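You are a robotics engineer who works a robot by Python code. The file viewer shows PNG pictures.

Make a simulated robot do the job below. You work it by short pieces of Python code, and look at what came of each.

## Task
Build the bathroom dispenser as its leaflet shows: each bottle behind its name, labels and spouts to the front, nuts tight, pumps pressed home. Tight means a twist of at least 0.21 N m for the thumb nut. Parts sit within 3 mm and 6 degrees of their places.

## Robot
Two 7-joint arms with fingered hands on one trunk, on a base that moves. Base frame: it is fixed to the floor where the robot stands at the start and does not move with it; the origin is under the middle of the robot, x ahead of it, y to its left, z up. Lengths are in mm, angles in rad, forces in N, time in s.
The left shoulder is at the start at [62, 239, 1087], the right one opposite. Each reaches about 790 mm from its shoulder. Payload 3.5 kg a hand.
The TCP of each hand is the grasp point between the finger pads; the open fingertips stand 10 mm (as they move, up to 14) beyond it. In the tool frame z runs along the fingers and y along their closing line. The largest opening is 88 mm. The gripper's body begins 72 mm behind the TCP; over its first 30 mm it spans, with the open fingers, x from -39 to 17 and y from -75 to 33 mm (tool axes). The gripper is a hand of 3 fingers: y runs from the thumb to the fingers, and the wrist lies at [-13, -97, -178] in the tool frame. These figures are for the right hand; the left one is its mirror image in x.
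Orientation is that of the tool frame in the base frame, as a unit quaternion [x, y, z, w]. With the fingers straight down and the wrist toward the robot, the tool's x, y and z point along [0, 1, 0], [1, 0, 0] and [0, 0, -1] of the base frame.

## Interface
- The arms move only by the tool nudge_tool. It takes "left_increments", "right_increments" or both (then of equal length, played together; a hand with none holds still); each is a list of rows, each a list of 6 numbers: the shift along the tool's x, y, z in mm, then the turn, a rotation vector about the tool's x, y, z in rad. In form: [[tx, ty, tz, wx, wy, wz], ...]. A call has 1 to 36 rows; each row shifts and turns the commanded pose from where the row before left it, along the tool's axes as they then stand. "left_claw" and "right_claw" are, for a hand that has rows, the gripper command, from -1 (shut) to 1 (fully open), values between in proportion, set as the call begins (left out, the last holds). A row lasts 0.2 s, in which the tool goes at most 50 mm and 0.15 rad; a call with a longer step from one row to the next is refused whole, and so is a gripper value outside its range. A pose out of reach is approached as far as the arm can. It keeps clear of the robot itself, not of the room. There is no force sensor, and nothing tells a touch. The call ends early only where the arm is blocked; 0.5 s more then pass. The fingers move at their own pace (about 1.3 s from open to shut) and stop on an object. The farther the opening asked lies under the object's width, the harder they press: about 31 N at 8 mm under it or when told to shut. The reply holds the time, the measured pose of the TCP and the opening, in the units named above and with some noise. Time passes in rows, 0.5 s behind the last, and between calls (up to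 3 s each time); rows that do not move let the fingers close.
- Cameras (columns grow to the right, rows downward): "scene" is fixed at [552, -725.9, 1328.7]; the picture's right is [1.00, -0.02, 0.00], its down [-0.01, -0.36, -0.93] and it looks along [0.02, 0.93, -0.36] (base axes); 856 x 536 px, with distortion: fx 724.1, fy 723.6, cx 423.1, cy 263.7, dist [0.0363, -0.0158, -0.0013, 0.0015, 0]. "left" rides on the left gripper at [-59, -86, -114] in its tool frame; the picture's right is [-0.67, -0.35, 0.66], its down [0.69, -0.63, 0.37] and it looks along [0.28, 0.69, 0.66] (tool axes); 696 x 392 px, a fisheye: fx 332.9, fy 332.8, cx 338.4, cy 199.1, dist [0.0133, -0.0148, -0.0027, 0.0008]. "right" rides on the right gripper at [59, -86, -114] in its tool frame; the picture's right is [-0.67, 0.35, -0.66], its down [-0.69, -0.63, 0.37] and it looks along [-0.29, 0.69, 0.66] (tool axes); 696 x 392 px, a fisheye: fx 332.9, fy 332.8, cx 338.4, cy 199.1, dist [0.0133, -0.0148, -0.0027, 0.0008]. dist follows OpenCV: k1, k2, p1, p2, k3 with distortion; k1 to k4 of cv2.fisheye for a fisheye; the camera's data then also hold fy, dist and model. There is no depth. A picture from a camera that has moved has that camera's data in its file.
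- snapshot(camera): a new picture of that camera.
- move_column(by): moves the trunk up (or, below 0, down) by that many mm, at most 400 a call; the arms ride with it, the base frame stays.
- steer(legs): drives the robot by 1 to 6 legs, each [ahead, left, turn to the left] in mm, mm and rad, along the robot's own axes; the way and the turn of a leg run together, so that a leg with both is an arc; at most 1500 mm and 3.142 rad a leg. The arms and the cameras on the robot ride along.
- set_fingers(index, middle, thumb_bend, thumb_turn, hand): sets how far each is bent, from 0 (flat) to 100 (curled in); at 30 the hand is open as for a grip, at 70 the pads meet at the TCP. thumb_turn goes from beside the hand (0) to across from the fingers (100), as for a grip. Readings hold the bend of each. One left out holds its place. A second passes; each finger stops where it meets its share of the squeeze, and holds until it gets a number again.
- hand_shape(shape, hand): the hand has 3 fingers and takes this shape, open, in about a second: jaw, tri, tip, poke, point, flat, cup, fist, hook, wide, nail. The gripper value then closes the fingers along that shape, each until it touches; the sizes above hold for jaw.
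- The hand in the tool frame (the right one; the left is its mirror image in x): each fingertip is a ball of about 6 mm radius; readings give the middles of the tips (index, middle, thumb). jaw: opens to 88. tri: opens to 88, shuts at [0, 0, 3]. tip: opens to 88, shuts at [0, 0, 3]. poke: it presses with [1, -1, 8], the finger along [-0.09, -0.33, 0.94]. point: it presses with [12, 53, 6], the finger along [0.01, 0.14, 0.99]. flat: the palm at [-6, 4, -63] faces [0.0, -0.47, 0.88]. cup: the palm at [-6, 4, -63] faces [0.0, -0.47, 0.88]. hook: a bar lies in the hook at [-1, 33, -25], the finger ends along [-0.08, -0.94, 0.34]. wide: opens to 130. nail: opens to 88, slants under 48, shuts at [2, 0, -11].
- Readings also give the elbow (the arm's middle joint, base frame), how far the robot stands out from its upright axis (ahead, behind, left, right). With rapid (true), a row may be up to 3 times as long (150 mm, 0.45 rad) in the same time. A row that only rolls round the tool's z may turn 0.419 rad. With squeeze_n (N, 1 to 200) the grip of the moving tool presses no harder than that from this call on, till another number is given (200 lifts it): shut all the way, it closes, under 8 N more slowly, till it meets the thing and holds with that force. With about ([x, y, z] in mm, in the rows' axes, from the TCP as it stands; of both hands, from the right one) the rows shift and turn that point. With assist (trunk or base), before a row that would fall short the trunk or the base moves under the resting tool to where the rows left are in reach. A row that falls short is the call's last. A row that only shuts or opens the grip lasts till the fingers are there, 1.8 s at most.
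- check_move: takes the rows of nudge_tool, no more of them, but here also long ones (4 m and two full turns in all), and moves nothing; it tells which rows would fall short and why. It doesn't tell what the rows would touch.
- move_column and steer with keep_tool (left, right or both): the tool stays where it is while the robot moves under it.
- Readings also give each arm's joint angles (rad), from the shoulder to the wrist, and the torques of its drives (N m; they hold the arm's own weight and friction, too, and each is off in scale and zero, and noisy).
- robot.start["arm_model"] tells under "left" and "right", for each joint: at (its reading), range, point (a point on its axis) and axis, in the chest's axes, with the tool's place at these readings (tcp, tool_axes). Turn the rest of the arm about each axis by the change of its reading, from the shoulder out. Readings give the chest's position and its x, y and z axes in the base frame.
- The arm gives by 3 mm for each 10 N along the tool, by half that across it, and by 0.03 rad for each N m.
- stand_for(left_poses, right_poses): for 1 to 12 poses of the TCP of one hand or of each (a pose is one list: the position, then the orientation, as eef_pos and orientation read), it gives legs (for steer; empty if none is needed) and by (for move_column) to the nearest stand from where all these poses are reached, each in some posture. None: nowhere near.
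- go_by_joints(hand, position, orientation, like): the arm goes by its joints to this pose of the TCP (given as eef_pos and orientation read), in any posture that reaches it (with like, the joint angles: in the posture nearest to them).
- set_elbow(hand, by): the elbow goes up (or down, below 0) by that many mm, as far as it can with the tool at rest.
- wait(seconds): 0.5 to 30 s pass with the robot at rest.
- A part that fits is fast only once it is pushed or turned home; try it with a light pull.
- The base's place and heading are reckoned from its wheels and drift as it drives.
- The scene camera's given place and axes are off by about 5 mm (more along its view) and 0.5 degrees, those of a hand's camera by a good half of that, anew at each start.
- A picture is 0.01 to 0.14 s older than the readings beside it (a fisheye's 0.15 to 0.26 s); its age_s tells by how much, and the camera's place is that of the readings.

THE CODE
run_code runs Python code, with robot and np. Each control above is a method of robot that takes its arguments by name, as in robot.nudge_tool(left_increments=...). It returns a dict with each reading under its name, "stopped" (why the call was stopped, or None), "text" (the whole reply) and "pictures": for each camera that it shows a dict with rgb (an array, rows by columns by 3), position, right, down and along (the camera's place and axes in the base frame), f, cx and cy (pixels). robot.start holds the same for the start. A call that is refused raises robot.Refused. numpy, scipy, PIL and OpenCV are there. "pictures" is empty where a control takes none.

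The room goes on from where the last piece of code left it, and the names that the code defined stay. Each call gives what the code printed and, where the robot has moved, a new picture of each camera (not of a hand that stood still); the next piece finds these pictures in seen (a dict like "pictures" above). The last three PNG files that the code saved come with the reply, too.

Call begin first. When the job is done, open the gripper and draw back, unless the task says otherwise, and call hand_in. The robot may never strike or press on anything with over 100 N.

Request:
begin()

```text
The code runs in /workdir/runs/start0.
time_s: 0.0
left_eef_pos: [323.9, 424.9, 1013.3]
left_orientation: [0.707, 0.707, 0.001, 0.0]
left_finger_gap: 87.9
left_shape: jaw
left_bend: [30.0, 30.0, 30.0, 97.0]
left_fingertips: [[-5.2, 48.1, 2.2], [8.6, 50.1, 3.3], [-0.3, -50.1, 0.9]]
left_joint angles: [-0.7, 1.311, 1.344, 2.361, 2.079, -1.616, 0.92]
left_joint torques: [-0.36, 5.63, 4.38, -0.9, -0.05, 0.22, 0.0]
left_elbow: [-25.4, 525.9, 1080.3]
right_eef_pos: [433.5, -314.8, 1086.4]
right_orientation: [0.707, 0.707, -0.001, -0.001]
right_finger_gap: 87.6
right_shape: jaw
right_bend: [30.0, 30.0, 30.0, 97.0]
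right_fingertips: [[5.9, 49.5, 1.9], [-9.2, 49.7, 3.0], [0.0, -50.1, 0.8]]
right_joint angles: [1.36, 1.911, -0.623, 2.232, -1.937, 1.571, -2.761]
right_joint torques: [5.21, 5.23, 4.86, -2.55, -0.21, -0.29, 0.0]
right_elbow: [129.2, -519.5, 1197.0]
trunk travel left (down, up): [-168.0, 286.0]
robot x, y, heading: [-1.7, -2.9, -0.002]
stands out: [498.0, 231.0, 595.0, 591.0]
chest position: [35.7, 0.4, 1088.0]
chest axes: [[0.9763, -0.0001, -0.2165], [0.0, 1.0, -0.0003], [0.2165, 0.0003, 0.9763]]
at 0 s; pictures: scene, right, left
```

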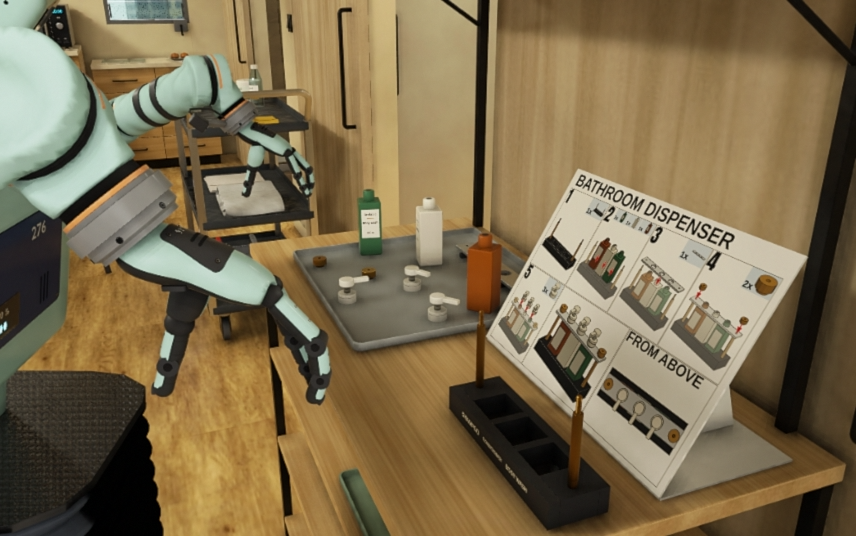

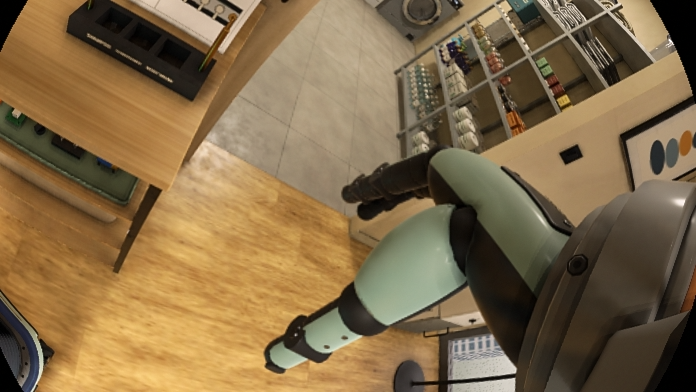

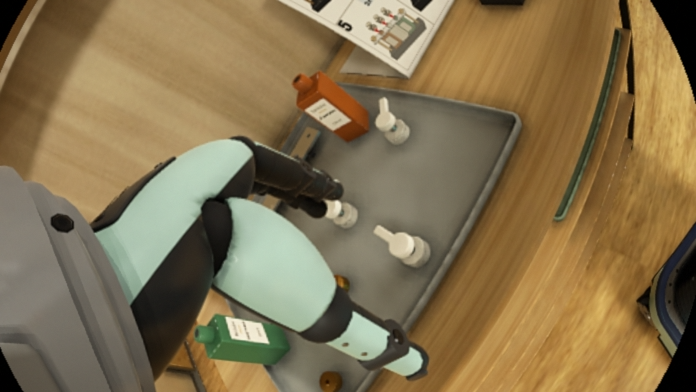

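```python
import numpy as np, cv2, json
from PIL import Image
s=robot.start
print([k for k in s])
for c,p in s['pictures'].items():
    print(c,{k:(v if k!='rgb' else v.shape) for k,v in p.items()})
print(s['arm_model'])
def crop(p,box,sc,name):
    im=Image.fromarray(p['rgb'] if isinstance(p,dict) else p).crop(box)
    im=im.resize((int(im.width*sc),int(im.height*sc)),Image.BICUBIC); im.save(name)
crop(s['pictures']['scene'],(470,150,830,520),3.5,'a.png')
crop(s['pictures']['scene'],(280,170,560,370),5,'b.png')
crop(s['pictures']['scene'],(420,290,660,536),4.5,'c.png')
```

```text
['stopped', 'text', 'time_s', 'left_eef_pos', 'left_orientation', 'left_finger_gap', 'left_shape', 'left_bend', 'left_fingertips', 'left_joint angles', 'left_joint torques', 'left_elbow', 'right_eef_pos', 'right_orientation', 'right_finger_gap', 'right_shape', 'right_bend', 'right_fingertips', 'right_joint angles', 'right_joint torques', 'right_elbow', 'trunk travel left (down, up)', 'robot x, y, heading', 'stands out', 'chest position', 'chest axes', 'pictures', 'arm_model']
scene {'position': array([ 552. , -725.9, 1328.7]), 'right': array([ 0.9998, -0.0207,  0.    ]), 'down': array([-0.0075, -0.3625, -0.932 ]), 'along': array([ 0.0193,  0.9318, -0.3625]), 'f': 724.1, 'cx': 423.1, 'cy': 263.7, 'fy': 723.6, 'dist': array([ 0.0363, -0.0158, -0.0013,  0.0015,  0.    ]), 'model': 'radial', 'age_s': 0.019, 'rgb': (536, 856, 3)}
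right {'position': array([ 348.2, -256.2, 1199.4]), 'right': array([ 0.3501, -0.669 ,  0.6557]), 'down': array([-0.6287, -0.6867, -0.3648]), 'along': array([ 0.6944, -0.2845, -0.661 ]), 'f': 332.9, 'cx': 338.4, 'cy': 199.1, 'fy': 332.8, 'dist': array([ 0.0133, -0.0148, -0.0027,  0.0008]), 'model': 'fisheye', 'age_s': 0.18, 'rgb': (392, 696, 3)}
left {'position': array([ 238.9,  365.1, 1126.1]), 'right': array([-0.3485, -0.6689, -0.6566]), 'down': array([-0.6303,  0.6858, -0.364 ]), 'along': array([ 0.6938,  0.2871, -0.6605]), 'f': 332.9, 'cx': 338.4, 'cy': 199.1, 'fy': 332.8, 'dist': array([ 0.0133, -0.0148, -0.0027,  0.0008]), 'model': 'fisheye', 'age_s': 0.241, 'rgb': (392, 696, 3)}
{'left': {'at': [-0.70005, 1.31074, 1.34321, 2.36178, 2.07869, -1.61687, 0.92014], 'range': [[-1.15192, 2.96706], [-0.40143, 2.56563], [-2.56563, 2.56563], [0.03491, 2.51327], [-2.86234, 2.86234], [-2.86234, 2.86234], [-3.00197, 3.00197]], 'point': [[37.7, 172.7, 0.9], [24.9, 238.7, 5.4], [-6.0, 322.7, -7.1], [-57.8, 528.8, -18.4], [17.2, 516.9, 40.3], [160.6, 436.4, 143.9], [202.4, 436.4, 108.3]], 'axis': [[0.0006, -0.9553, -0.2958], [0.766, 0.1906, -0.614], [0.342, -0.9295, 0.1382], [0.6234, 0.1144, -0.7735], [-0.7376, 0.4142, -0.5332], [-0.8278, -0.5242, -0.2001], [-0.7611, 0.0001, 0.6486]], 'slides': [False, False, False, False, False, False, False], 'tcp': [293.8, 423.7, -8.6], 'tool_axes': [[0.0003, 1.0, 0.0003], [0.9761, -0.0004, 0.2175], [0.2175, 0.0002, -0.9761]]}, 'right': {'at': [1.35979, 1.91183, -0.62238, 2.23158, -1.93714, 1.57062, -2.76198], 'range': [[-1.15192, 2.96706], [-0.40143, 2.56563], [-2.56563, 2.56563], [0.03491, 2.51327], [-2.86234, 2.86234], [-2.86234, 2.86234], [-3.00197, 3.00197]], 'point': [[37.8, -173.3, 0.8], [57.2, -236.0, 15.9], [53.5, -322.0, 43.3], [66.3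, -517.7, 126.0], [134.1, -470.1, 174.4], [252.3, -329.6, 238.1], [294.1, -329.5, 202.5]], 'axis': [[-0.0005, -0.9554, 0.2953], [-0.2076, -0.2887, -0.9346], [-0.0406, -0.9521, 0.3032], [-0.673, 0.2503, 0.696], [0.6081, 0.723, 0.3279], [0.1724, 0.8045, -0.5683], [0.761, 0.0003, -0.6487]], 'slides': [False, False, False, False, False, False, False], 'tcp': [385.5, -316.8, 85.6], 'tool_axes': [[0.0, 1.0, 0.0005], [0.9761, -0.0001, 0.2173], [0.2173, 0.0005, -0.9761]]}}
at 0 s; pictures: a.png, b.png, c.png
```

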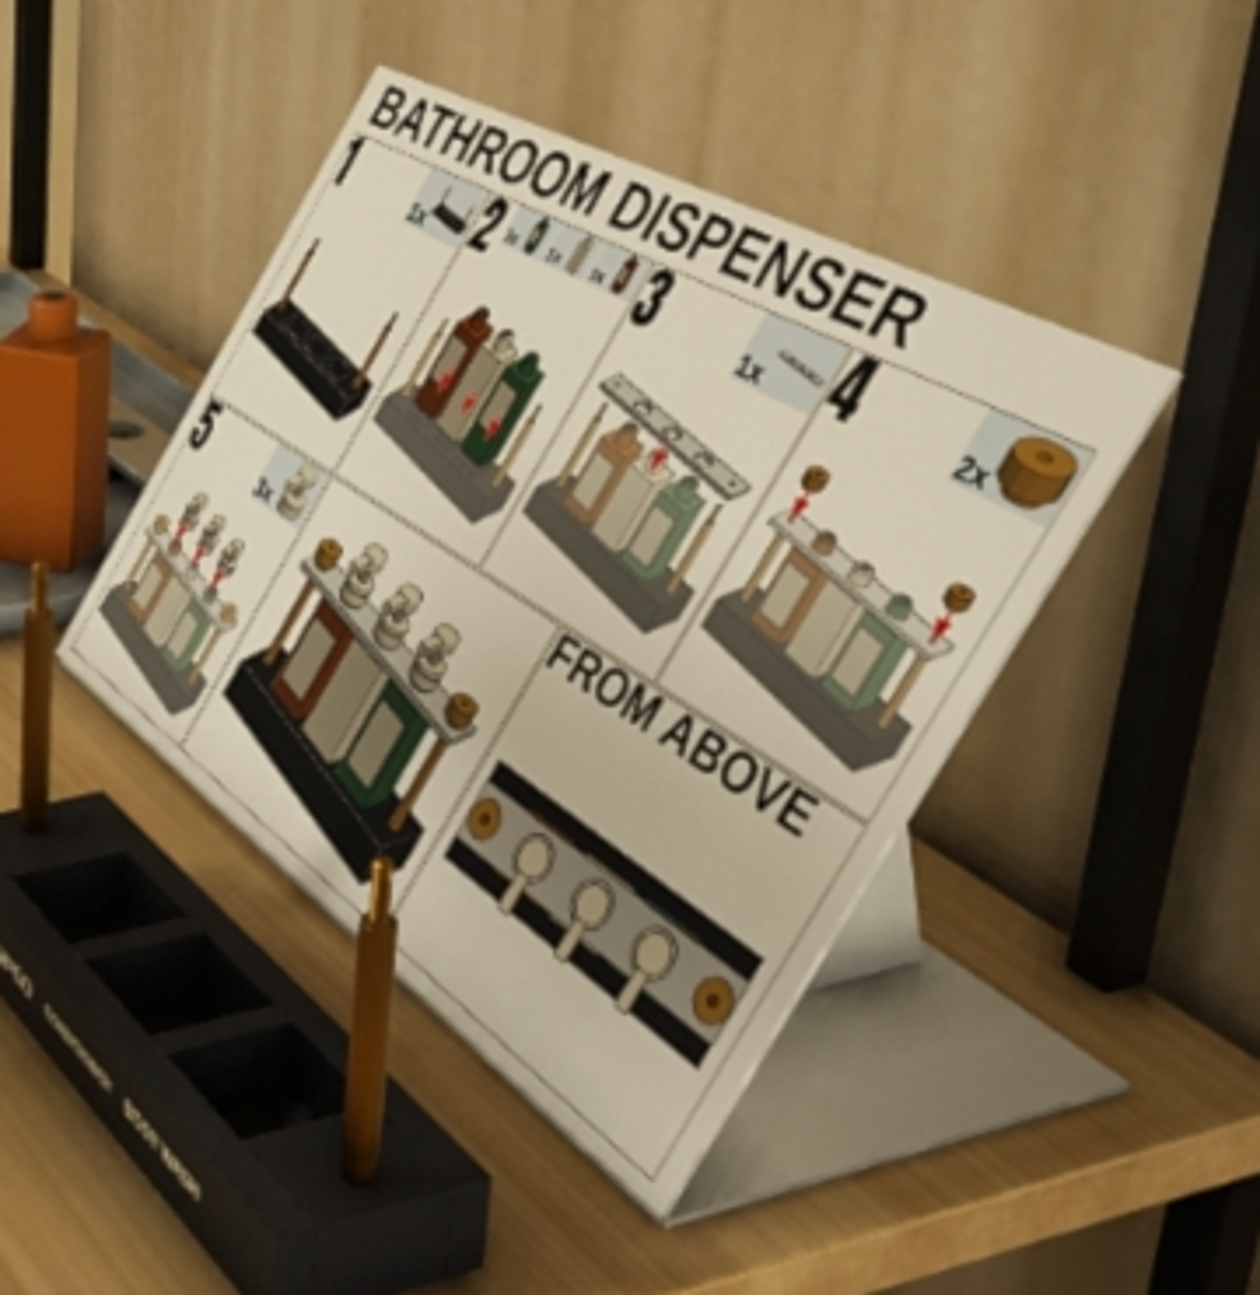

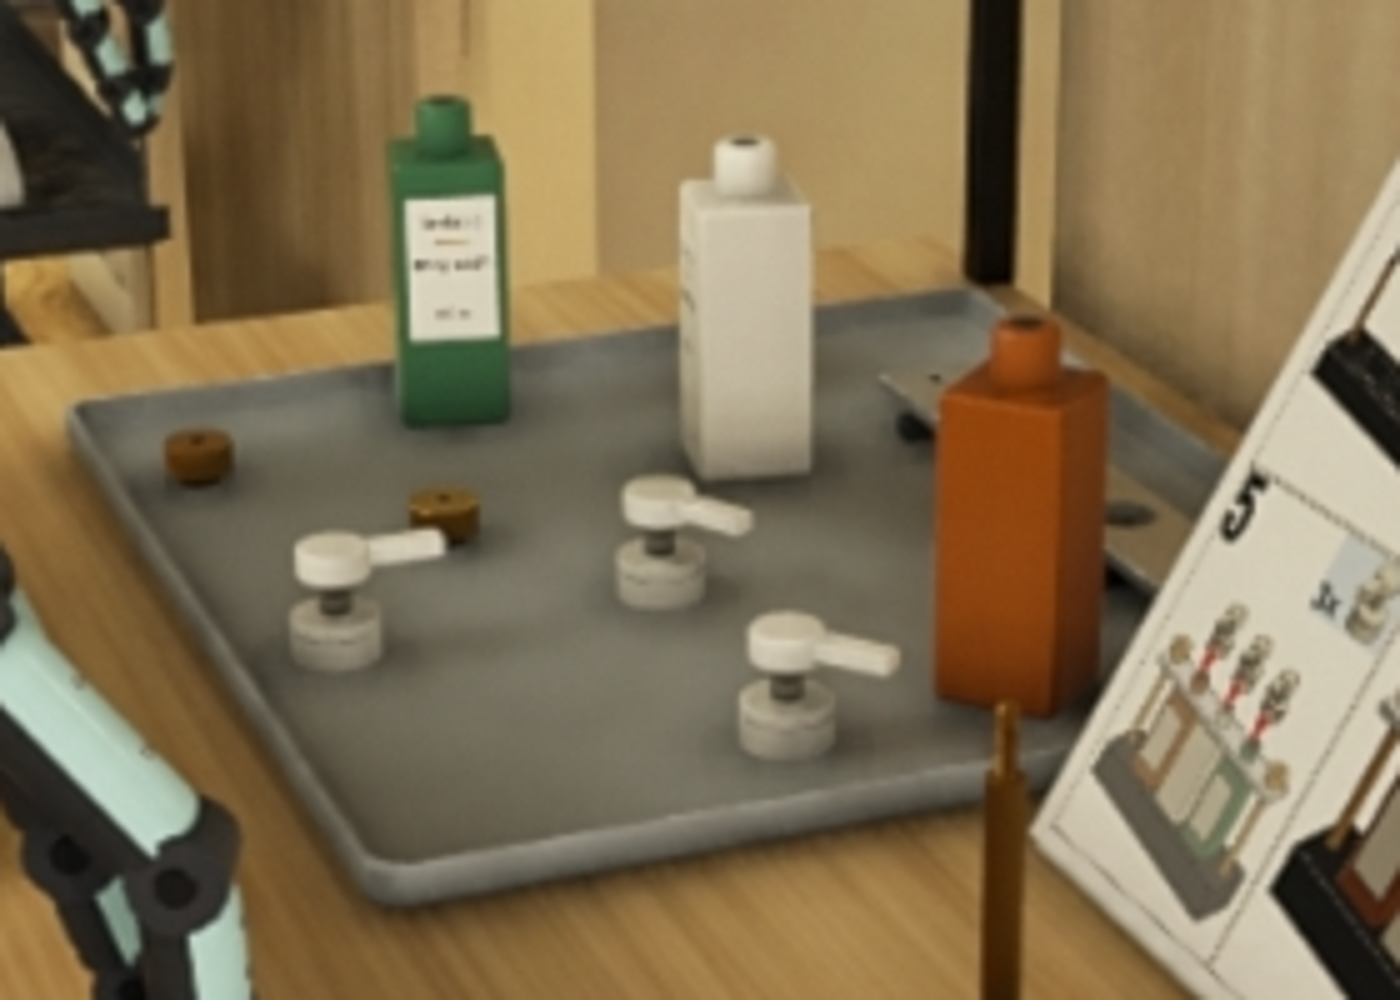

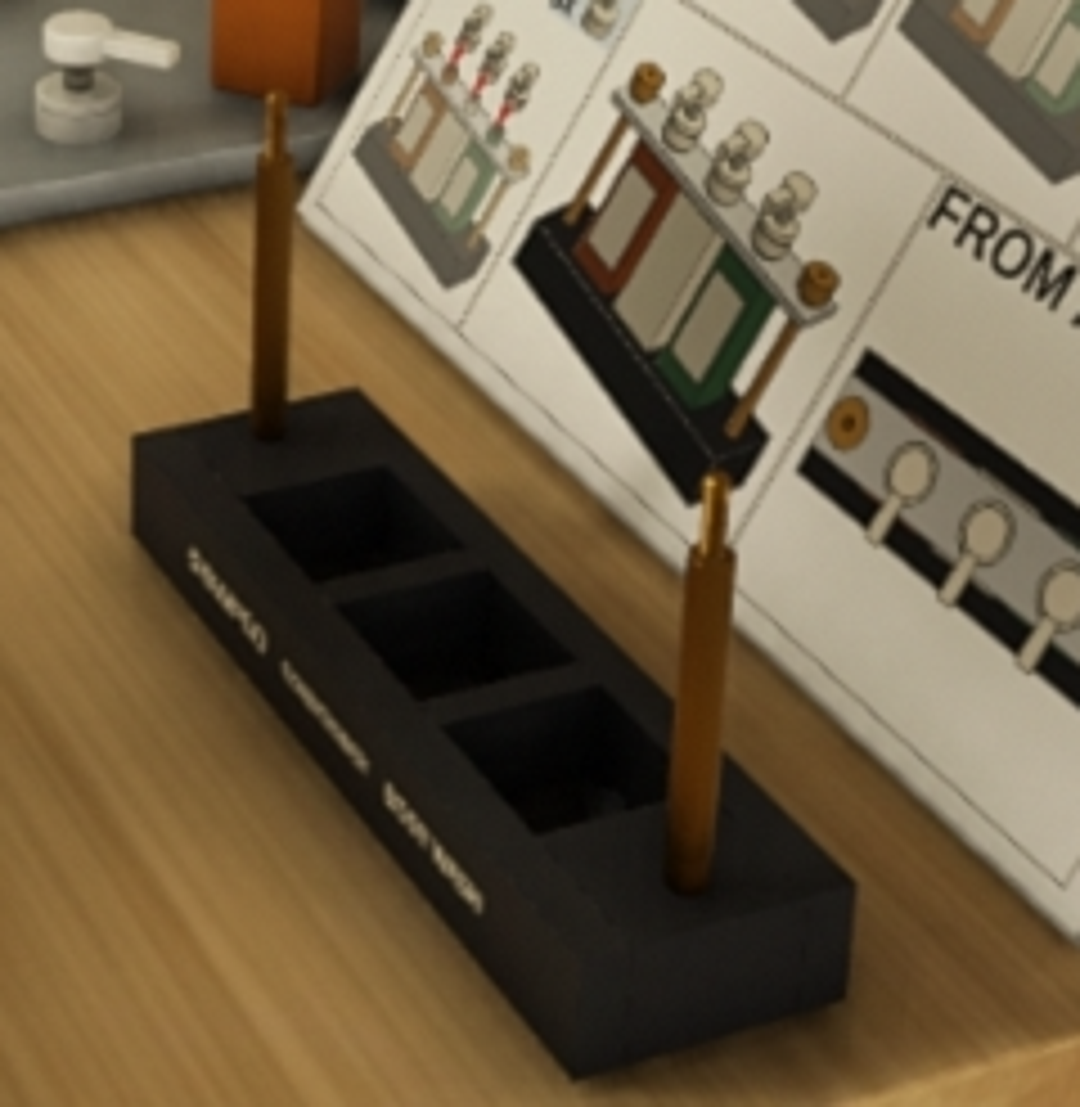

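```python
from scipy.spatial.transform import Rotation as Rot
from scipy.optimize import least_squares
np.set_printoptions(precision=3,suppress=True,linewidth=160)
def camR(p):
    M=np.array([p['right'],p['down'],p['along']],float)
    u,_,vt=np.linalg.svd(M); return u@vt
def Kof(p): return np.array([[p['f'],0,p['cx']],[0,p.get('fy',p['f']),p['cy']],[0,0,1.]])
def proj(p,X):
    X=np.atleast_2d(np.array(X,float)); Y=(X-p['position'])@camR(p).T
    if p['model']=='fisheye':
        r=np.hypot(Y[:,0],Y[:,1]); th=np.arctan2(r,Y[:,2]); k=p['dist']
        td=th*(1+k[0]*th**2+k[1]*th**4+k[2]*th**6+k[3]*th**8)
        s_=td/np.maximum(r,1e-9)
        return np.stack([p['f']*Y[:,0]*s_+p['cx'],p['fy']*Y[:,1]*s_+p['cy']],1)
    x=Y[:,0]/Y[:,2];y=Y[:,1]/Y[:,2];k1,k2,p1,p2,k3=p['dist'];r2=x*x+y*y
    d=1+k1*r2+k2*r2**2+k3*r2**3
    xd=x*d+2*p1*x*y+p2*(r2+2*x*x); yd=y*d+p1*(r2+2*y*y)+2*p2*x*y
    return np.stack([p['f']*xd+p['cx'],p['fy']*yd+p['cy']],1)
def ray(p,uv):
    uv=np.atleast_2d(np.array(uv,float))
    if p['model']=='fisheye':
        x=(uv[:,0]-p['cx'])/p['f'];y=(uv[:,1]-p['cy'])/p['fy'];td=np.hypot(x,y);th=td.copy();k=p['dist']
        for _ in range(20):
            th=td/(1+k[0]*th**2+k[1]*th**4+k[2]*th**6+k[3]*th**8)
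        s_=np.sin(th)/np.maximum(td,1e-9)
        d=np.stack([x*s_,y*s_,np.cos(th)],1)
    else:
        n=cv2.undistortPoints(uv.reshape(-1,1,2),Kof(p),np.array(p['dist'],float)).reshape(-1,2)
        d=np.c_[n,np.ones(len(n))]; d/=np.linalg.norm(d,axis=1)[:,None]
    return d@camR(p)
def onz(p,uv,z):
    d=ray(p,uv); t=(z-p['position'][2])/d[:,2]; r=p['position']+d*t[:,None]
    return r[0] if len(r)==1 else r
def tri(*obs):
    A=np.zeros((3,3));b=np.zeros(3);L=[]
    for p,uv in obs:
        d=ray(p,uv)[0];M=np.eye(3)-np.outer(d,d);A+=M;b+=M@p['position'];L.append((M,p['position']))
    X=np.linalg.solve(A,b)
    return X,[round(float(np.linalg.norm(M@(X-o))),1) for M,o in L]
from PIL import ImageDraw
def zoom(p,box,sc,name,pts=None,gain=1.0,gamma=1.0,step=None,lines=None):
    a=p['rgb'] if isinstance(p,dict) else p
    a=(np.clip((a/255.)**gamma*gain,0,1)*255).astype(np.uint8)
    im=Image.fromarray(a).crop(box)
    im=im.resize((int(im.width*sc),int(im.height*sc)),Image.BICUBIC)
    d=ImageDraw.Draw(im)
    if step is None: step=10 if sc>=6 else (20 if sc>=3 else 50)
    T=lambda u,v:((u-box[0]+.5)*sc,(v-box[1]+.5)*sc)
    for u in range((box[0]//step+1)*step,box[2],step):
        x=T(u,0)[0]; d.line([x,0,x,8],fill=(0,255,255)); d.text((x+2,8),str(u),fill=(0,255,255))
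    for v in range((box[1]//step+1)*step,box[3],step):
        y=T(0,v)[1]; d.line([0,y,8,y],fill=(0,255,255)); d.text((10,y-5),str(v),fill=(0,255,255))
    if pts is not None:
        for u,v in np.atleast_2d(pts):
            x,y=T(u,v); d.line([x-4,y,x+4,y],fill=(255,0,255)); d.line([x,y-4,x,y+4],fill=(255,0,255))
    if lines is not None:
        for L in lines:
            d.line([T(u,v) for u,v in L],fill=(0,255,0))
    if name: im.save(name)
    return im
S0,R0,L0=[s['pictures'][k] for k in('scene','right','left')]
zoom(L0,(180,0,560,392),3.3,'a.png')
zoom(R0,(0,0,280,200),5,'b.png',gamma=0.7)
```

```text
at 0 s; pictures: a.png, b.png
```

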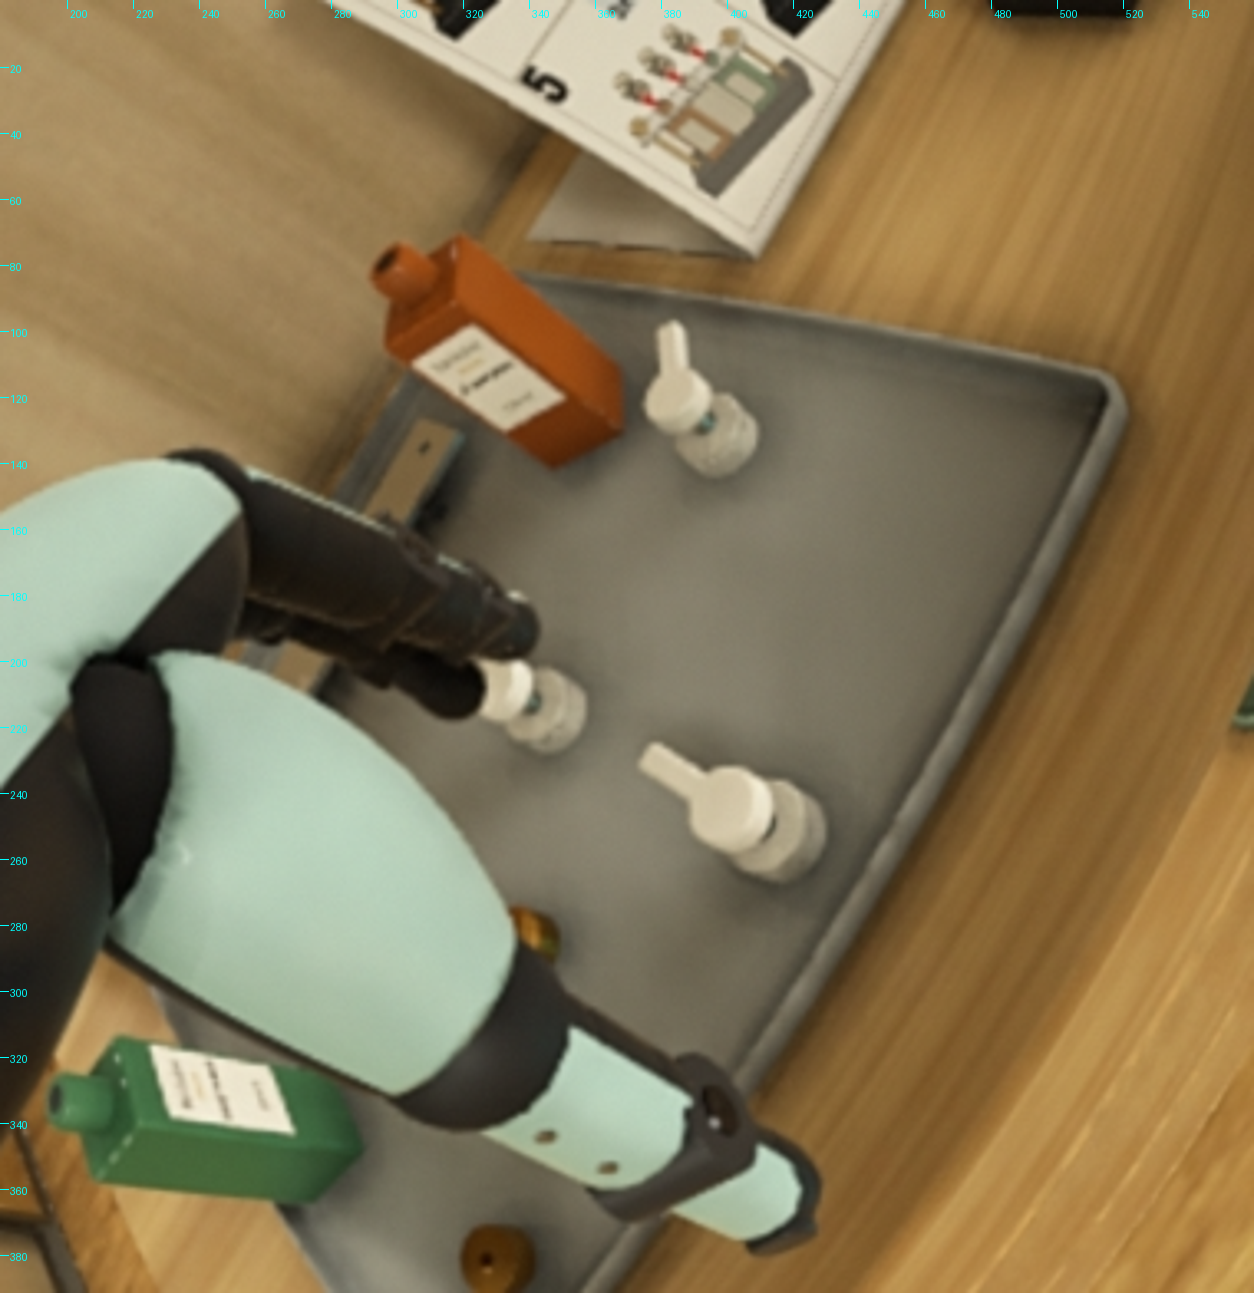

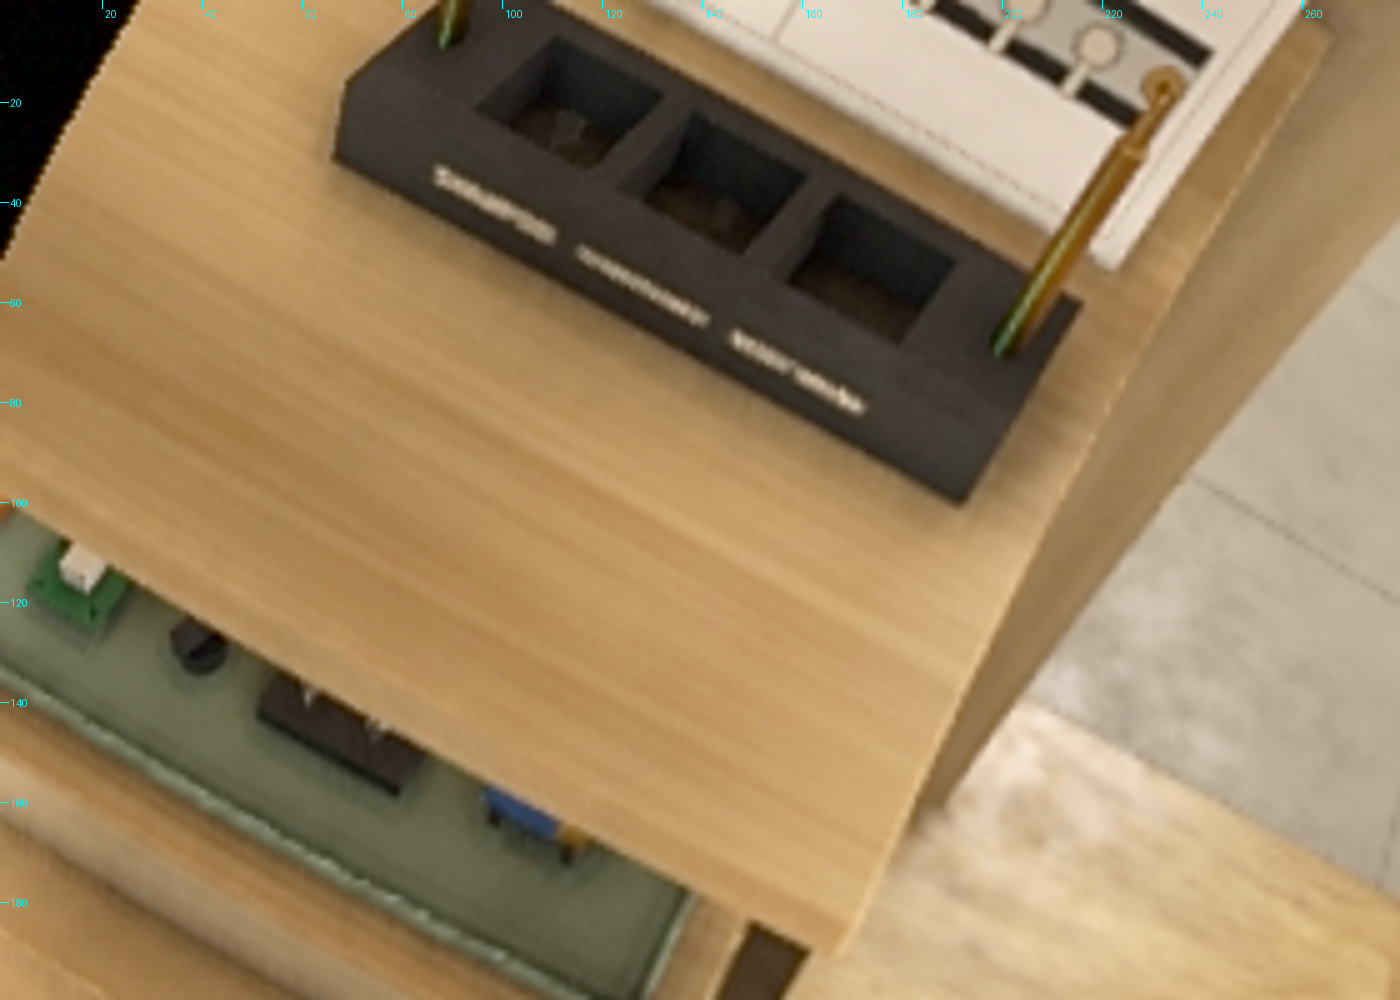

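```python
def sc(x,y,box,k): return (box[0]+x/k-.5,box[1]+y/k-.5)
b_=(280,170);c_=(420,290);la=(180,0);rb=(0,0)
print('orange top',tri((S0,sc(1027,322,b_,5)),(L0,sc(386,262,la,3.3))))
print('green top',tri((S0,sc(443,100,b_,5)),(L0,sc(55,1103,la,3.3))))
print('nut1 top',tri((S0,sc(198,438,b_,5)),(L0,sc(486,1261,la,3.3))))
print('pumpA top',tri((S0,sc(332,545,b_,5)),(L0,sc(724,810,la,3.3))))
print('pumpC top',tri((S0,sc(785,625,b_,5)),(L0,sc(673,399,la,3.3))))
print('leaflet corner',tri((S0,sc(1030,830,b_,5)),(L0,sc(755,257,la,3.3))))
print('tray corner',tri((S0,sc(375,875,b_,5)),(L0,sc(1112,380,la,3.3))))
print('post R top',tri((S0,sc(715,476,c_,4.5)),(R0,sc(1165,88,rb,5))))
print('post R bottom',tri((S0,sc(688,880,c_,4.5)),(R0,sc(1008,345,rb,5))))
print('post L bottom',tri((S0,sc(268,432,c_,4.5)),(R0,sc(450,40,rb,5))))
print('base FR bottom',tri((S0,sc(575,1079,c_,4.5)),(R0,sc(962,503,rb,5))))
print('base FL bottom',tri((S0,sc(133,530,c_,4.5)),(R0,sc(334,158,rb,5))))
print('base FL top',tri((S0,sc(133,437,c_,4.5)),(R0,sc(346,80,rb,5))))
print('base BR top',tri((S0,sc(856,882,c_,4.5)),(R0,sc(1083,300,rb,5))))
print('leaflet R corner',tri((S0,(660,500)),(R0,sc(1110,268,rb,5))))
```

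```text
orange top (array([677.943, 417.5  , 933.663]), [2.8, 2.8])
green top (array([467.328, 732.069, 925.577]), [2.0, 2.0])
nut1 top (array([365.471, 641.688, 807.998]), [6.7, 6.7])
pumpA top (array([434.936, 458.808, 835.994]), [6.7, 6.7])
pumpC top (array([593.777, 379.261, 838.361]), [5.8, 5.8])
leaflet corner (array([669.226, 303.157, 800.097]), [5.6, 5.6])
tray corner (array([463.931, 261.463, 810.14 ]), [4.4, 4.4])
post R top (array([ 718.663, -103.871,  943.01 ]), [1.8, 1.8])
post R bottom (array([ 719.161, -105.848,  834.821]), [3.1, 3.1])
post L bottom (array([641.028, 101.117, 831.124]), [3.4, 3.4])
base FR bottom (array([ 690.259, -131.415,  800.722]), [2.7, 2.7])
base FL bottom (array([602.029, 102.735, 797.795]), [3.1, 3.1])
base FL top (array([602.078, 103.929, 829.121]), [2.6, 2.6])
base BR top (array([ 758.996, -104.647,  833.455]), [2.5, 2.5])
leaflet R corner (array([822.924, -83.15 , 796.603]), [2.5, 2.5])
at 0 s; pictures: none, as the robot has not moved
```

```python
def ortho(p,z,xr,yr,res,name=None,gamma=1.0,grid=50,pts=None):
    # top view: x up, y left
    xs=np.arange(xr[1],xr[0],-res); ys=np.arange(yr[1],yr[0],-res)
    X,Y=np.meshgrid(xs,ys,indexing='ij')
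    P=np.stack([X.ravel(),Y.ravel(),np.full(X.size,z)],1)
    uv=proj(p,P).astype(np.float32)
    bad=((P-p['position'])@camR(p)[2])/np.linalg.norm(P-p['position'],axis=1)<(0.2 if p['model']=='fisheye' else 0.7)
    uv[bad]=-10
    a=cv2.remap(p['rgb'],uv[:,0].reshape(X.shape),uv[:,1].reshape(X.shape),cv2.INTER_CUBIC)
    a=((a/255.)**gamma*255).astype(np.uint8)
    im=Image.fromarray(a); d=ImageDraw.Draw(im)
    if grid:
        for x in range(int(np.ceil(xr[0]/grid)*grid),int(xr[1]),grid):
            r=(xr[1]-x)/res; d.text((2,r-5),str(x),fill=(0,255,255))
            for y in range(int(np.ceil(yr[0]/grid)*grid),int(yr[1]),grid):
                c=(yr[1]-y)/res; d.line([c-2,r,c+2,r],fill=(0,255,255)); d.line([c,r-2,c,r+2],fill=(0,255,255))
        for y in range(int(np.ceil(yr[0]/grid)*grid),int(yr[1]),grid):
            d.text(((yr[1]-y)/res-8,2),str(y),fill=(0,255,255))
    if pts is not None:
        for q in np.atleast_2d(pts):
            r=(xr[1]-q[0])/res;c=(yr[1]-q[1])/res; d.line([c-4,r,c+4,r],fill=(255,0,255)); d.line([c,r-4,c,r+4],fill=(255,0,255))
    if name: im.save(name)
    return im
ortho(S0,798,(-100,1100),(-350,1000),1.1,'a.png',grid=100)
ortho(L0,798,(-100,1100),(-350,1000),1.1,'b.png',grid=100)
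ortho(R0,798,(-100,1100),(-350,1000),1.1,'c.png',grid=100)
```

```text
at 0 s; pictures: a.png, b.png, c.png
```

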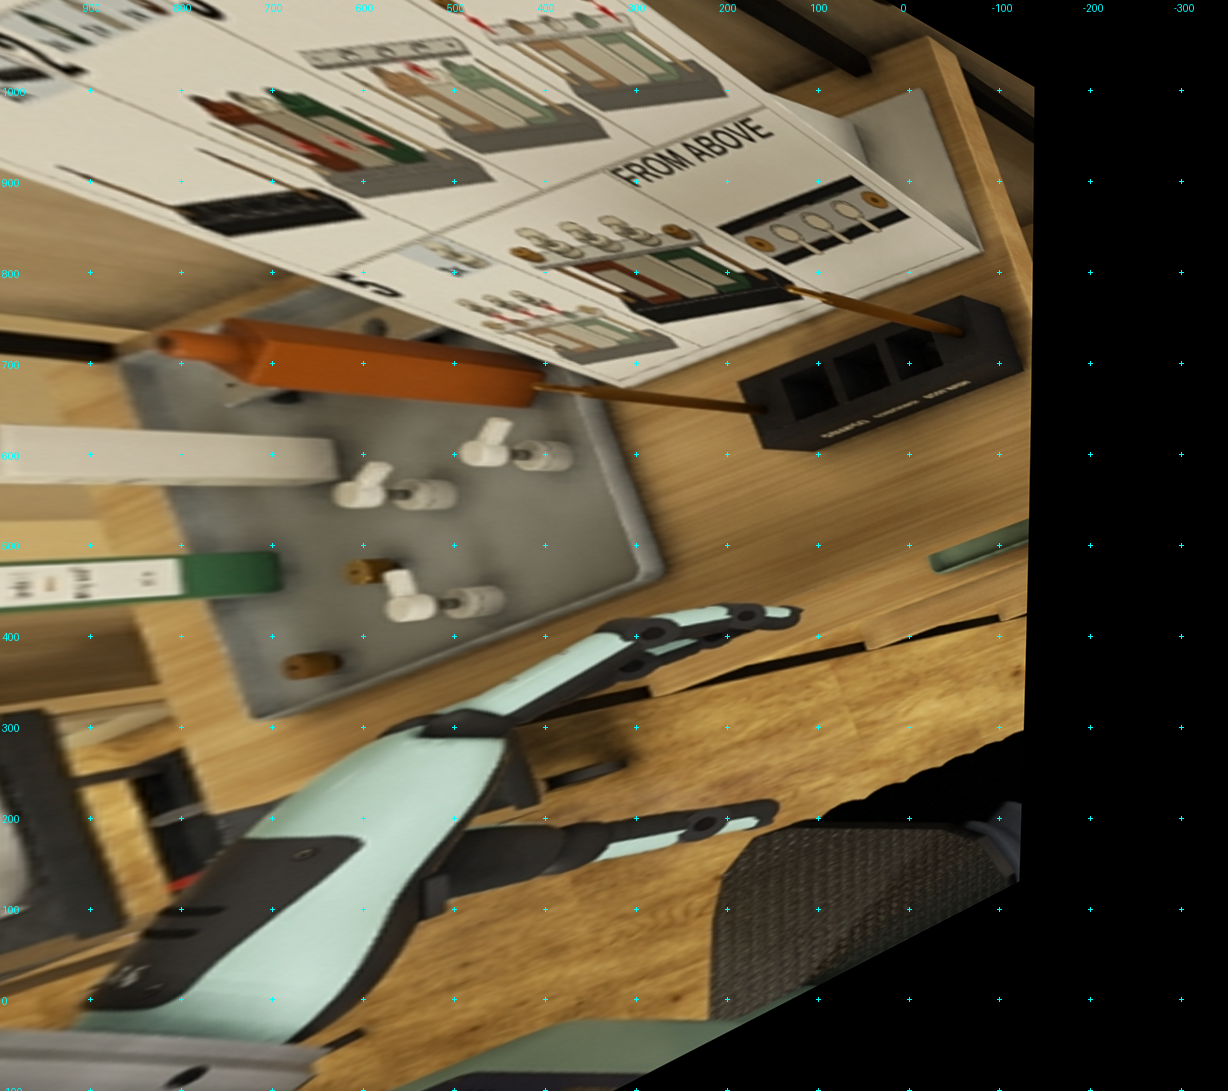

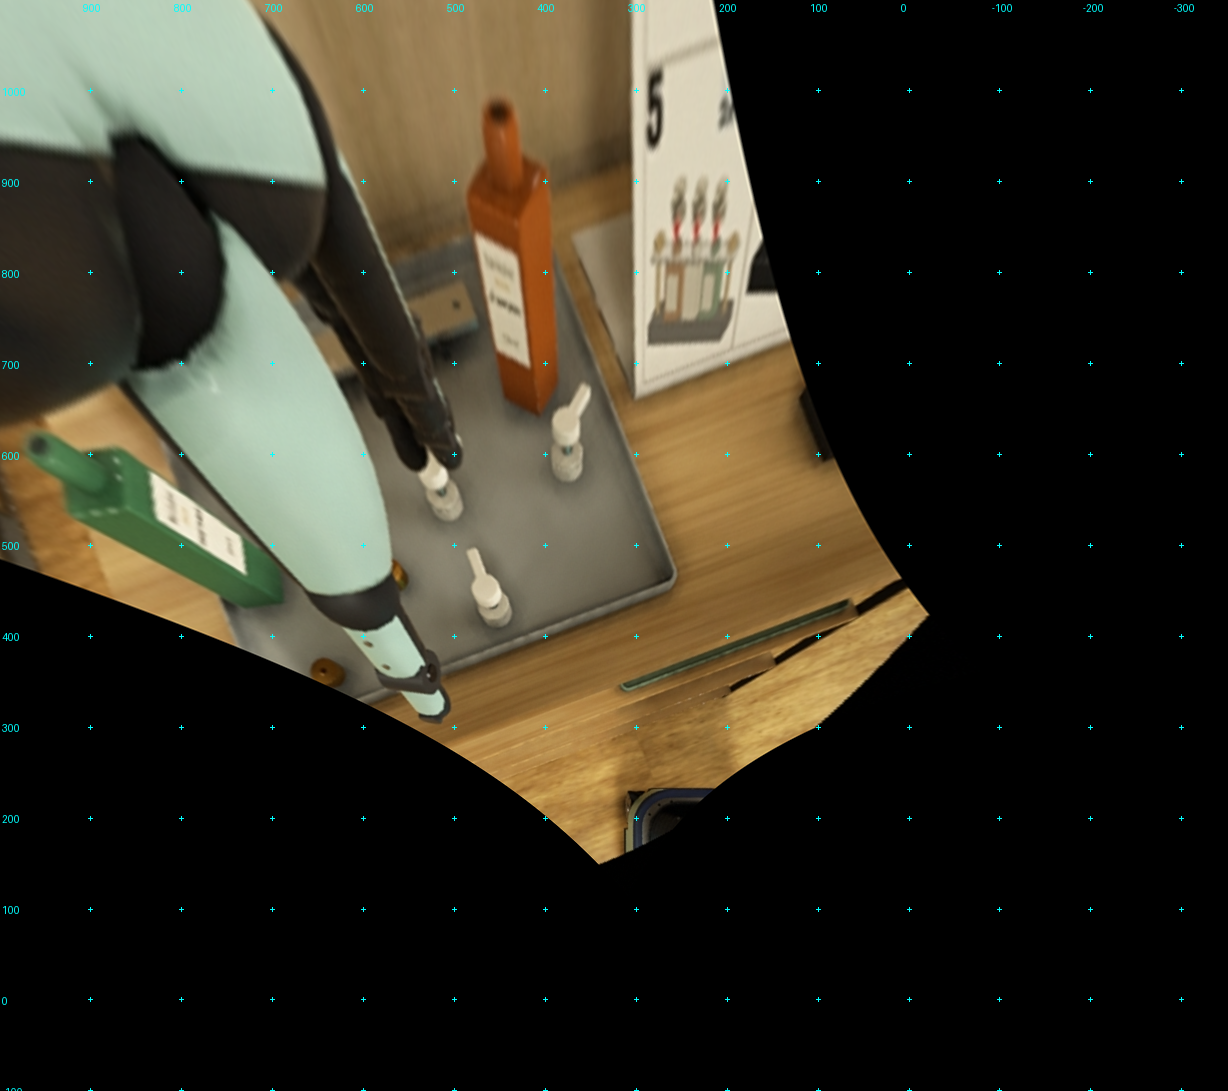

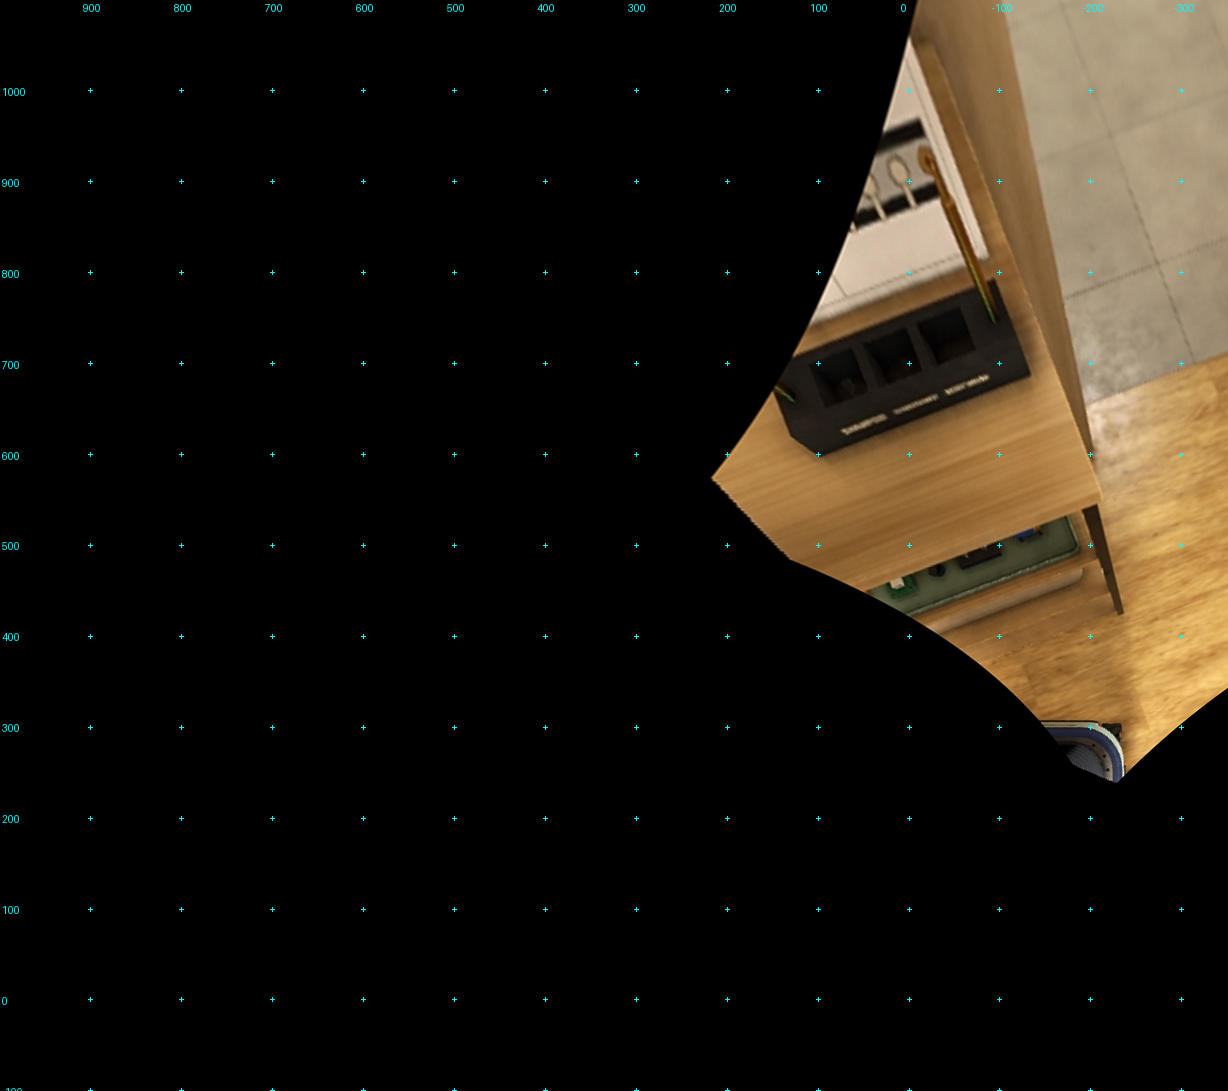

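```python
import time,pickle
ST={'r':robot.start}
LOG=[]
def upd(r):
    if 'left_eef_pos' in r: ST['r']=r
    if r.get('stopped'): print('STOPPED:',r['stopped'])
    return r
def pose(h,r=None):
    r=r or ST['r']; return np.array(r[h+'_eef_pos'],float),Rot.from_quat(r[h+'_orientation']).as_matrix()
def Rz(d): return Rot.from_euler('z',d,degrees=True).as_matrix()
RD=np.array([[0,1,0],[1,0,0],[0,0,-1.]])
def Rdown(yaw,pitch=0,roll=0):
    # yaw: direction of tool y; pitch>0: fingers lean forward (tool z toward +y)
    return Rz(yaw)@RD@Rot.from_euler('x',-pitch,degrees=True).as_matrix()@Rot.from_euler('y',roll,degrees=True).as_matrix()
def ypr(R):
    # inverse of Rdown
    e=Rot.from_matrix(RD.T@R).as_euler('ZXY',degrees=True); return np.array([-e[0],-e[1],e[2]])
def rows_between(p0,R0_,p1,R1,step=30,astep=0.12,n=None):
    rv=Rot.from_matrix(R0_.T@R1).as_rotvec()
    if n is None: n=max(1,int(np.ceil(np.linalg.norm(p1-p0)/step)),int(np.ceil(np.linalg.norm(rv)/astep)))
    rows=[];R=R0_.copy()
    for i in range(n):
        rows.append(list(map(float,R.T@(p1-p0)/n))+list(map(float,rv/n)))
        R=R@Rot.from_rotvec(rv/n).as_matrix()
    return rows
AM=robot.start['arm_model']
def fk(h,q,full=False):
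    m=AM[h];R=np.eye(3);t=np.zeros(3);P=[]
    for i in range(7):
        a=np.array(m['axis'][i]);a=a/np.linalg.norm(a);c=np.array(m['point'][i])
        P.append(R@c+t)
        Ri=Rot.from_rotvec(a*(q[i]-m['at'][i])).as_matrix()
        t=R@(c-Ri@c)+t;R=R@Ri
    p=R@np.array(m['tcp'])+t;Rt=R@np.array(m['tool_axes']).T
    return (p,Rt,P) if full else (p,Rt)
def chest(r=None):
    r=r or ST['r']; return np.array(r['chest position']),np.array(r['chest axes']).T
for h in('left','right'):
    c,Rc=chest();p,R=fk(h,s[h+'_joint angles']);print(Rc@p+c,Rc@R,pose(h),ypr(pose(h)[1]))
U=np.array([np.cos(np.radians(20)),np.sin(np.radians(20)),0]);V=np.array([-U[1],U[0],0]);Z=np.array([0,0,1.])
def uv(u,v,z=0): return U*u+V*v+Z*z
def touv(p): return np.array([np.dot(p,U),np.dot(p,V),p[2]])
def P7(p,R): return list(map(float,p))+list(map(float,Rot.from_matrix(R).as_quat()))
r=robot.stand_for(left_poses=[P7([678,417,890],Rdown(-30)),P7(uv(638,-180,900),Rdown(20))])
print(r['text'])
r=robot.stand_for(left_poses=[P7(uv(896,313,815),Rdown(20))])
print(r['text'])
```

```text
[ 320.893  424.088 1016.251] [[ 0.     1.     0.002]
 [ 1.    -0.    -0.001]
 [-0.001  0.002 -1.   ]] (array([ 323.9,  424.9, 1013.3]), array([[-0.   ,  1.   ,  0.001],
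       [ 1.   , -0.   ,  0.001],
       [ 0.001,  0.001, -1.   ]])) [-0.     0.081  0.081]
[ 430.502 -316.101 1087.866] [[ 0.     1.    -0.   ]
 [ 1.    -0.     0.001]
 [ 0.001 -0.    -1.   ]] (array([ 433.5, -314.8, 1086.4]), array([[ 0.   ,  1.   , -0.003],
       [ 1.   ,  0.   ,  0.   ],
       [ 0.   , -0.003, -1.   ]])) [ 0.    -0.162  0.   ]
legs: [[150.0, 0.0, 0.0]]
by: 0.0
legs: [[75.0, 225.0, 0.0]]
by: -100.0
at 0 s; pictures: scene
```

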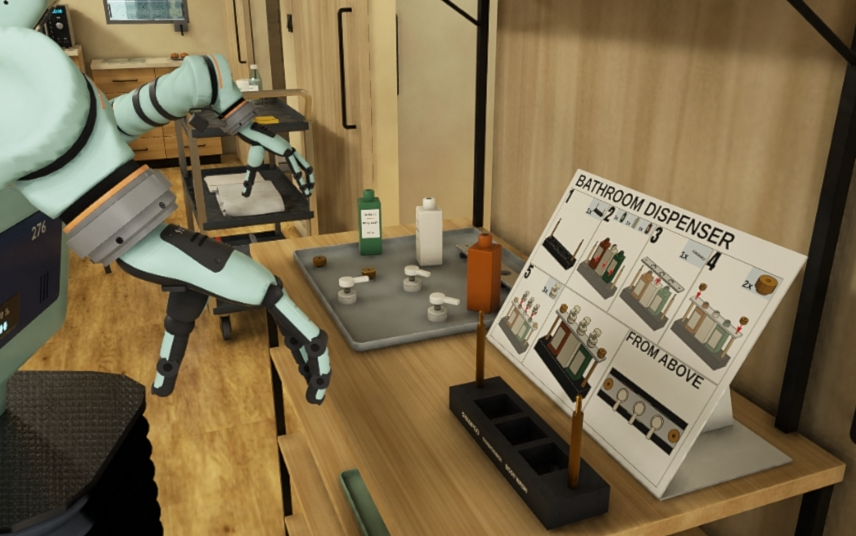

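```python
def show(r=None,hs=('left','right')):
    r=r or ST['r']
    for h in hs:
        p,R=pose(h,r); print(h,'xyz',p,'uvz',touv(p).round(1),'ypr',ypr(R).round(2),'gap',r[h+'_finger_gap'],'q',r[h+'_joint angles'])
    print('t',r['time_s'],'base',r['robot x, y, heading'],'trunk',r['trunk travel left (down, up)'],'chest',r['chest position'],r['chest axes'][0])
r=upd(robot.steer(legs=[[0,0,0.351],[140,0,0]]))
show()
```

```text
left xyz [ 280.9  556.1 1014.2] uvz [ 454.2  426.5 1014.2] ypr [20.36  0.22 -0.12] gap 87.9 q [-0.702, 1.306, 1.347, 2.365, 2.082, -1.62, 0.92]
right xyz [ 642.4  -98.9 1088. ] uvz [ 569.8 -312.6 1088. ] ypr [20.36  0.16 -0.03] gap 87.7 q [1.361, 1.918, -0.621, 2.236, -1.932, 1.569, -2.761]
t 2.5 base [134.1, 48.1, 0.355] trunk [-168.0, 286.0] chest [160.9, 59.0, 1088.3] [0.9159, 0.3404, -0.2127]
at 3 s; pictures: scene, right, left
```

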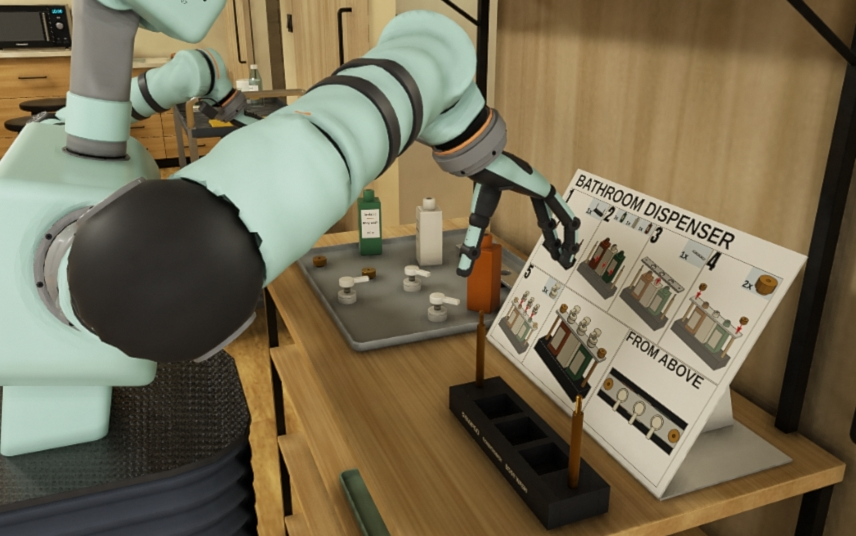

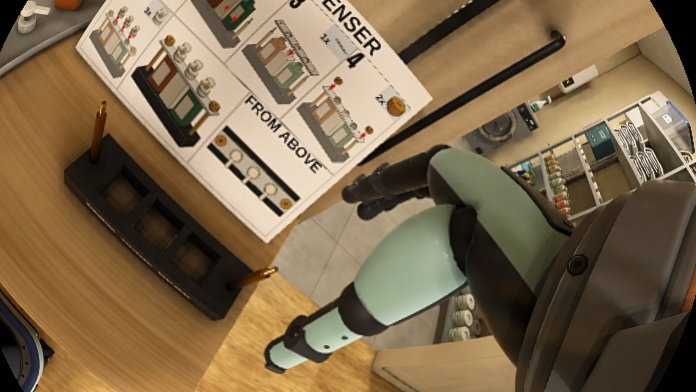

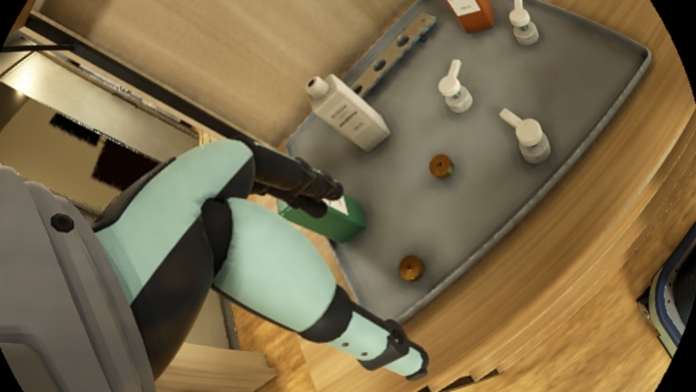

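```python
A=[]
for i in range(8):
    r=upd(robot.wait(seconds=0.5)); A.append(list(r['left_eef_pos'])+list(ypr(pose('left')[1]))+list(r['right_eef_pos'])+list(ypr(pose('right')[1]))+r['robot x, y, heading']+r['left_joint torques'])
A=np.array(A);print(A.mean(0),A.std(0),sep='\n')
r=robot.snapshot(camera='right');print(r.keys(), r['text'])
R1=r['pictures']['right']
def planeview(p,o,ex,ey,w,h,res,name=None,gamma=1.):
    X,Y=np.meshgrid(np.arange(0,w,res),np.arange(0,h,res))
    P=o+X.reshape(-1,1)*ex+Y.reshape(-1,1)*ey
    q=proj(p,P).astype(np.float32)
    a=cv2.remap(p['rgb'],q[:,0].reshape(X.shape),q[:,1].reshape(X.shape),cv2.INTER_CUBIC)
    im=Image.fromarray(((a/255.)**gamma*255).astype(np.uint8))
    if name: im.save(name)
    return im
TR,e=tri((S0,(807,256)),(R1,(433,99)));print(TR,e,touv(TR))
BR,e=tri((S0,(660,500)),(R1,(266,243)));print(BR,e,touv(BR))
BL,e=tri((S0,(486,336)),(R1,(75,49)));print(BL,e,touv(BL))
ex=(BR-BL)/np.linalg.norm(BR-BL);ey=(BR-TR)/np.linalg.norm(BR-TR)
planeview(R1,TR-(BR-BL),ex,ey,np.linalg.norm(BR-BL),np.linalg.norm(BR-TR),0.33,'a.png')
planeview(S0,TR-(BR-BL),ex,ey,np.linalg.norm(BR-BL),np.linalg.norm(BR-TR),0.33,'b.png')
```

```text
[ 284.988  557.313 1012.762   20.363   -0.14     0.025  645.487  -98.662 1086.888   20.363   -0.094   -0.065  134.025   48.013    0.355   -0.456    5.635
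    4.2     -0.864   -0.046    0.221   -0.002]
[0.162 0.06  0.206 0.    0.053 0.009 0.117 0.453 0.209 0.    0.    0.    0.066 0.033 0.    0.129 0.146 0.17  0.123 0.036 0.042 0.008]
dict_keys(['stopped', 'text', 'taken', 'pictures']) taken
[ 958.947  -33.303 1063.047] [1.2, 1.2] [ 889.725 -359.274 1063.047]
[820.541 -86.055 800.12 ] [2.5, 2.5] [ 741.624 -361.507  800.12 ]
[669.412 301.824 803.356] [4.0, 4.0] [732.271  54.67  803.356]
at 7 s; pictures: scene, right, left, a.png, b.png
```

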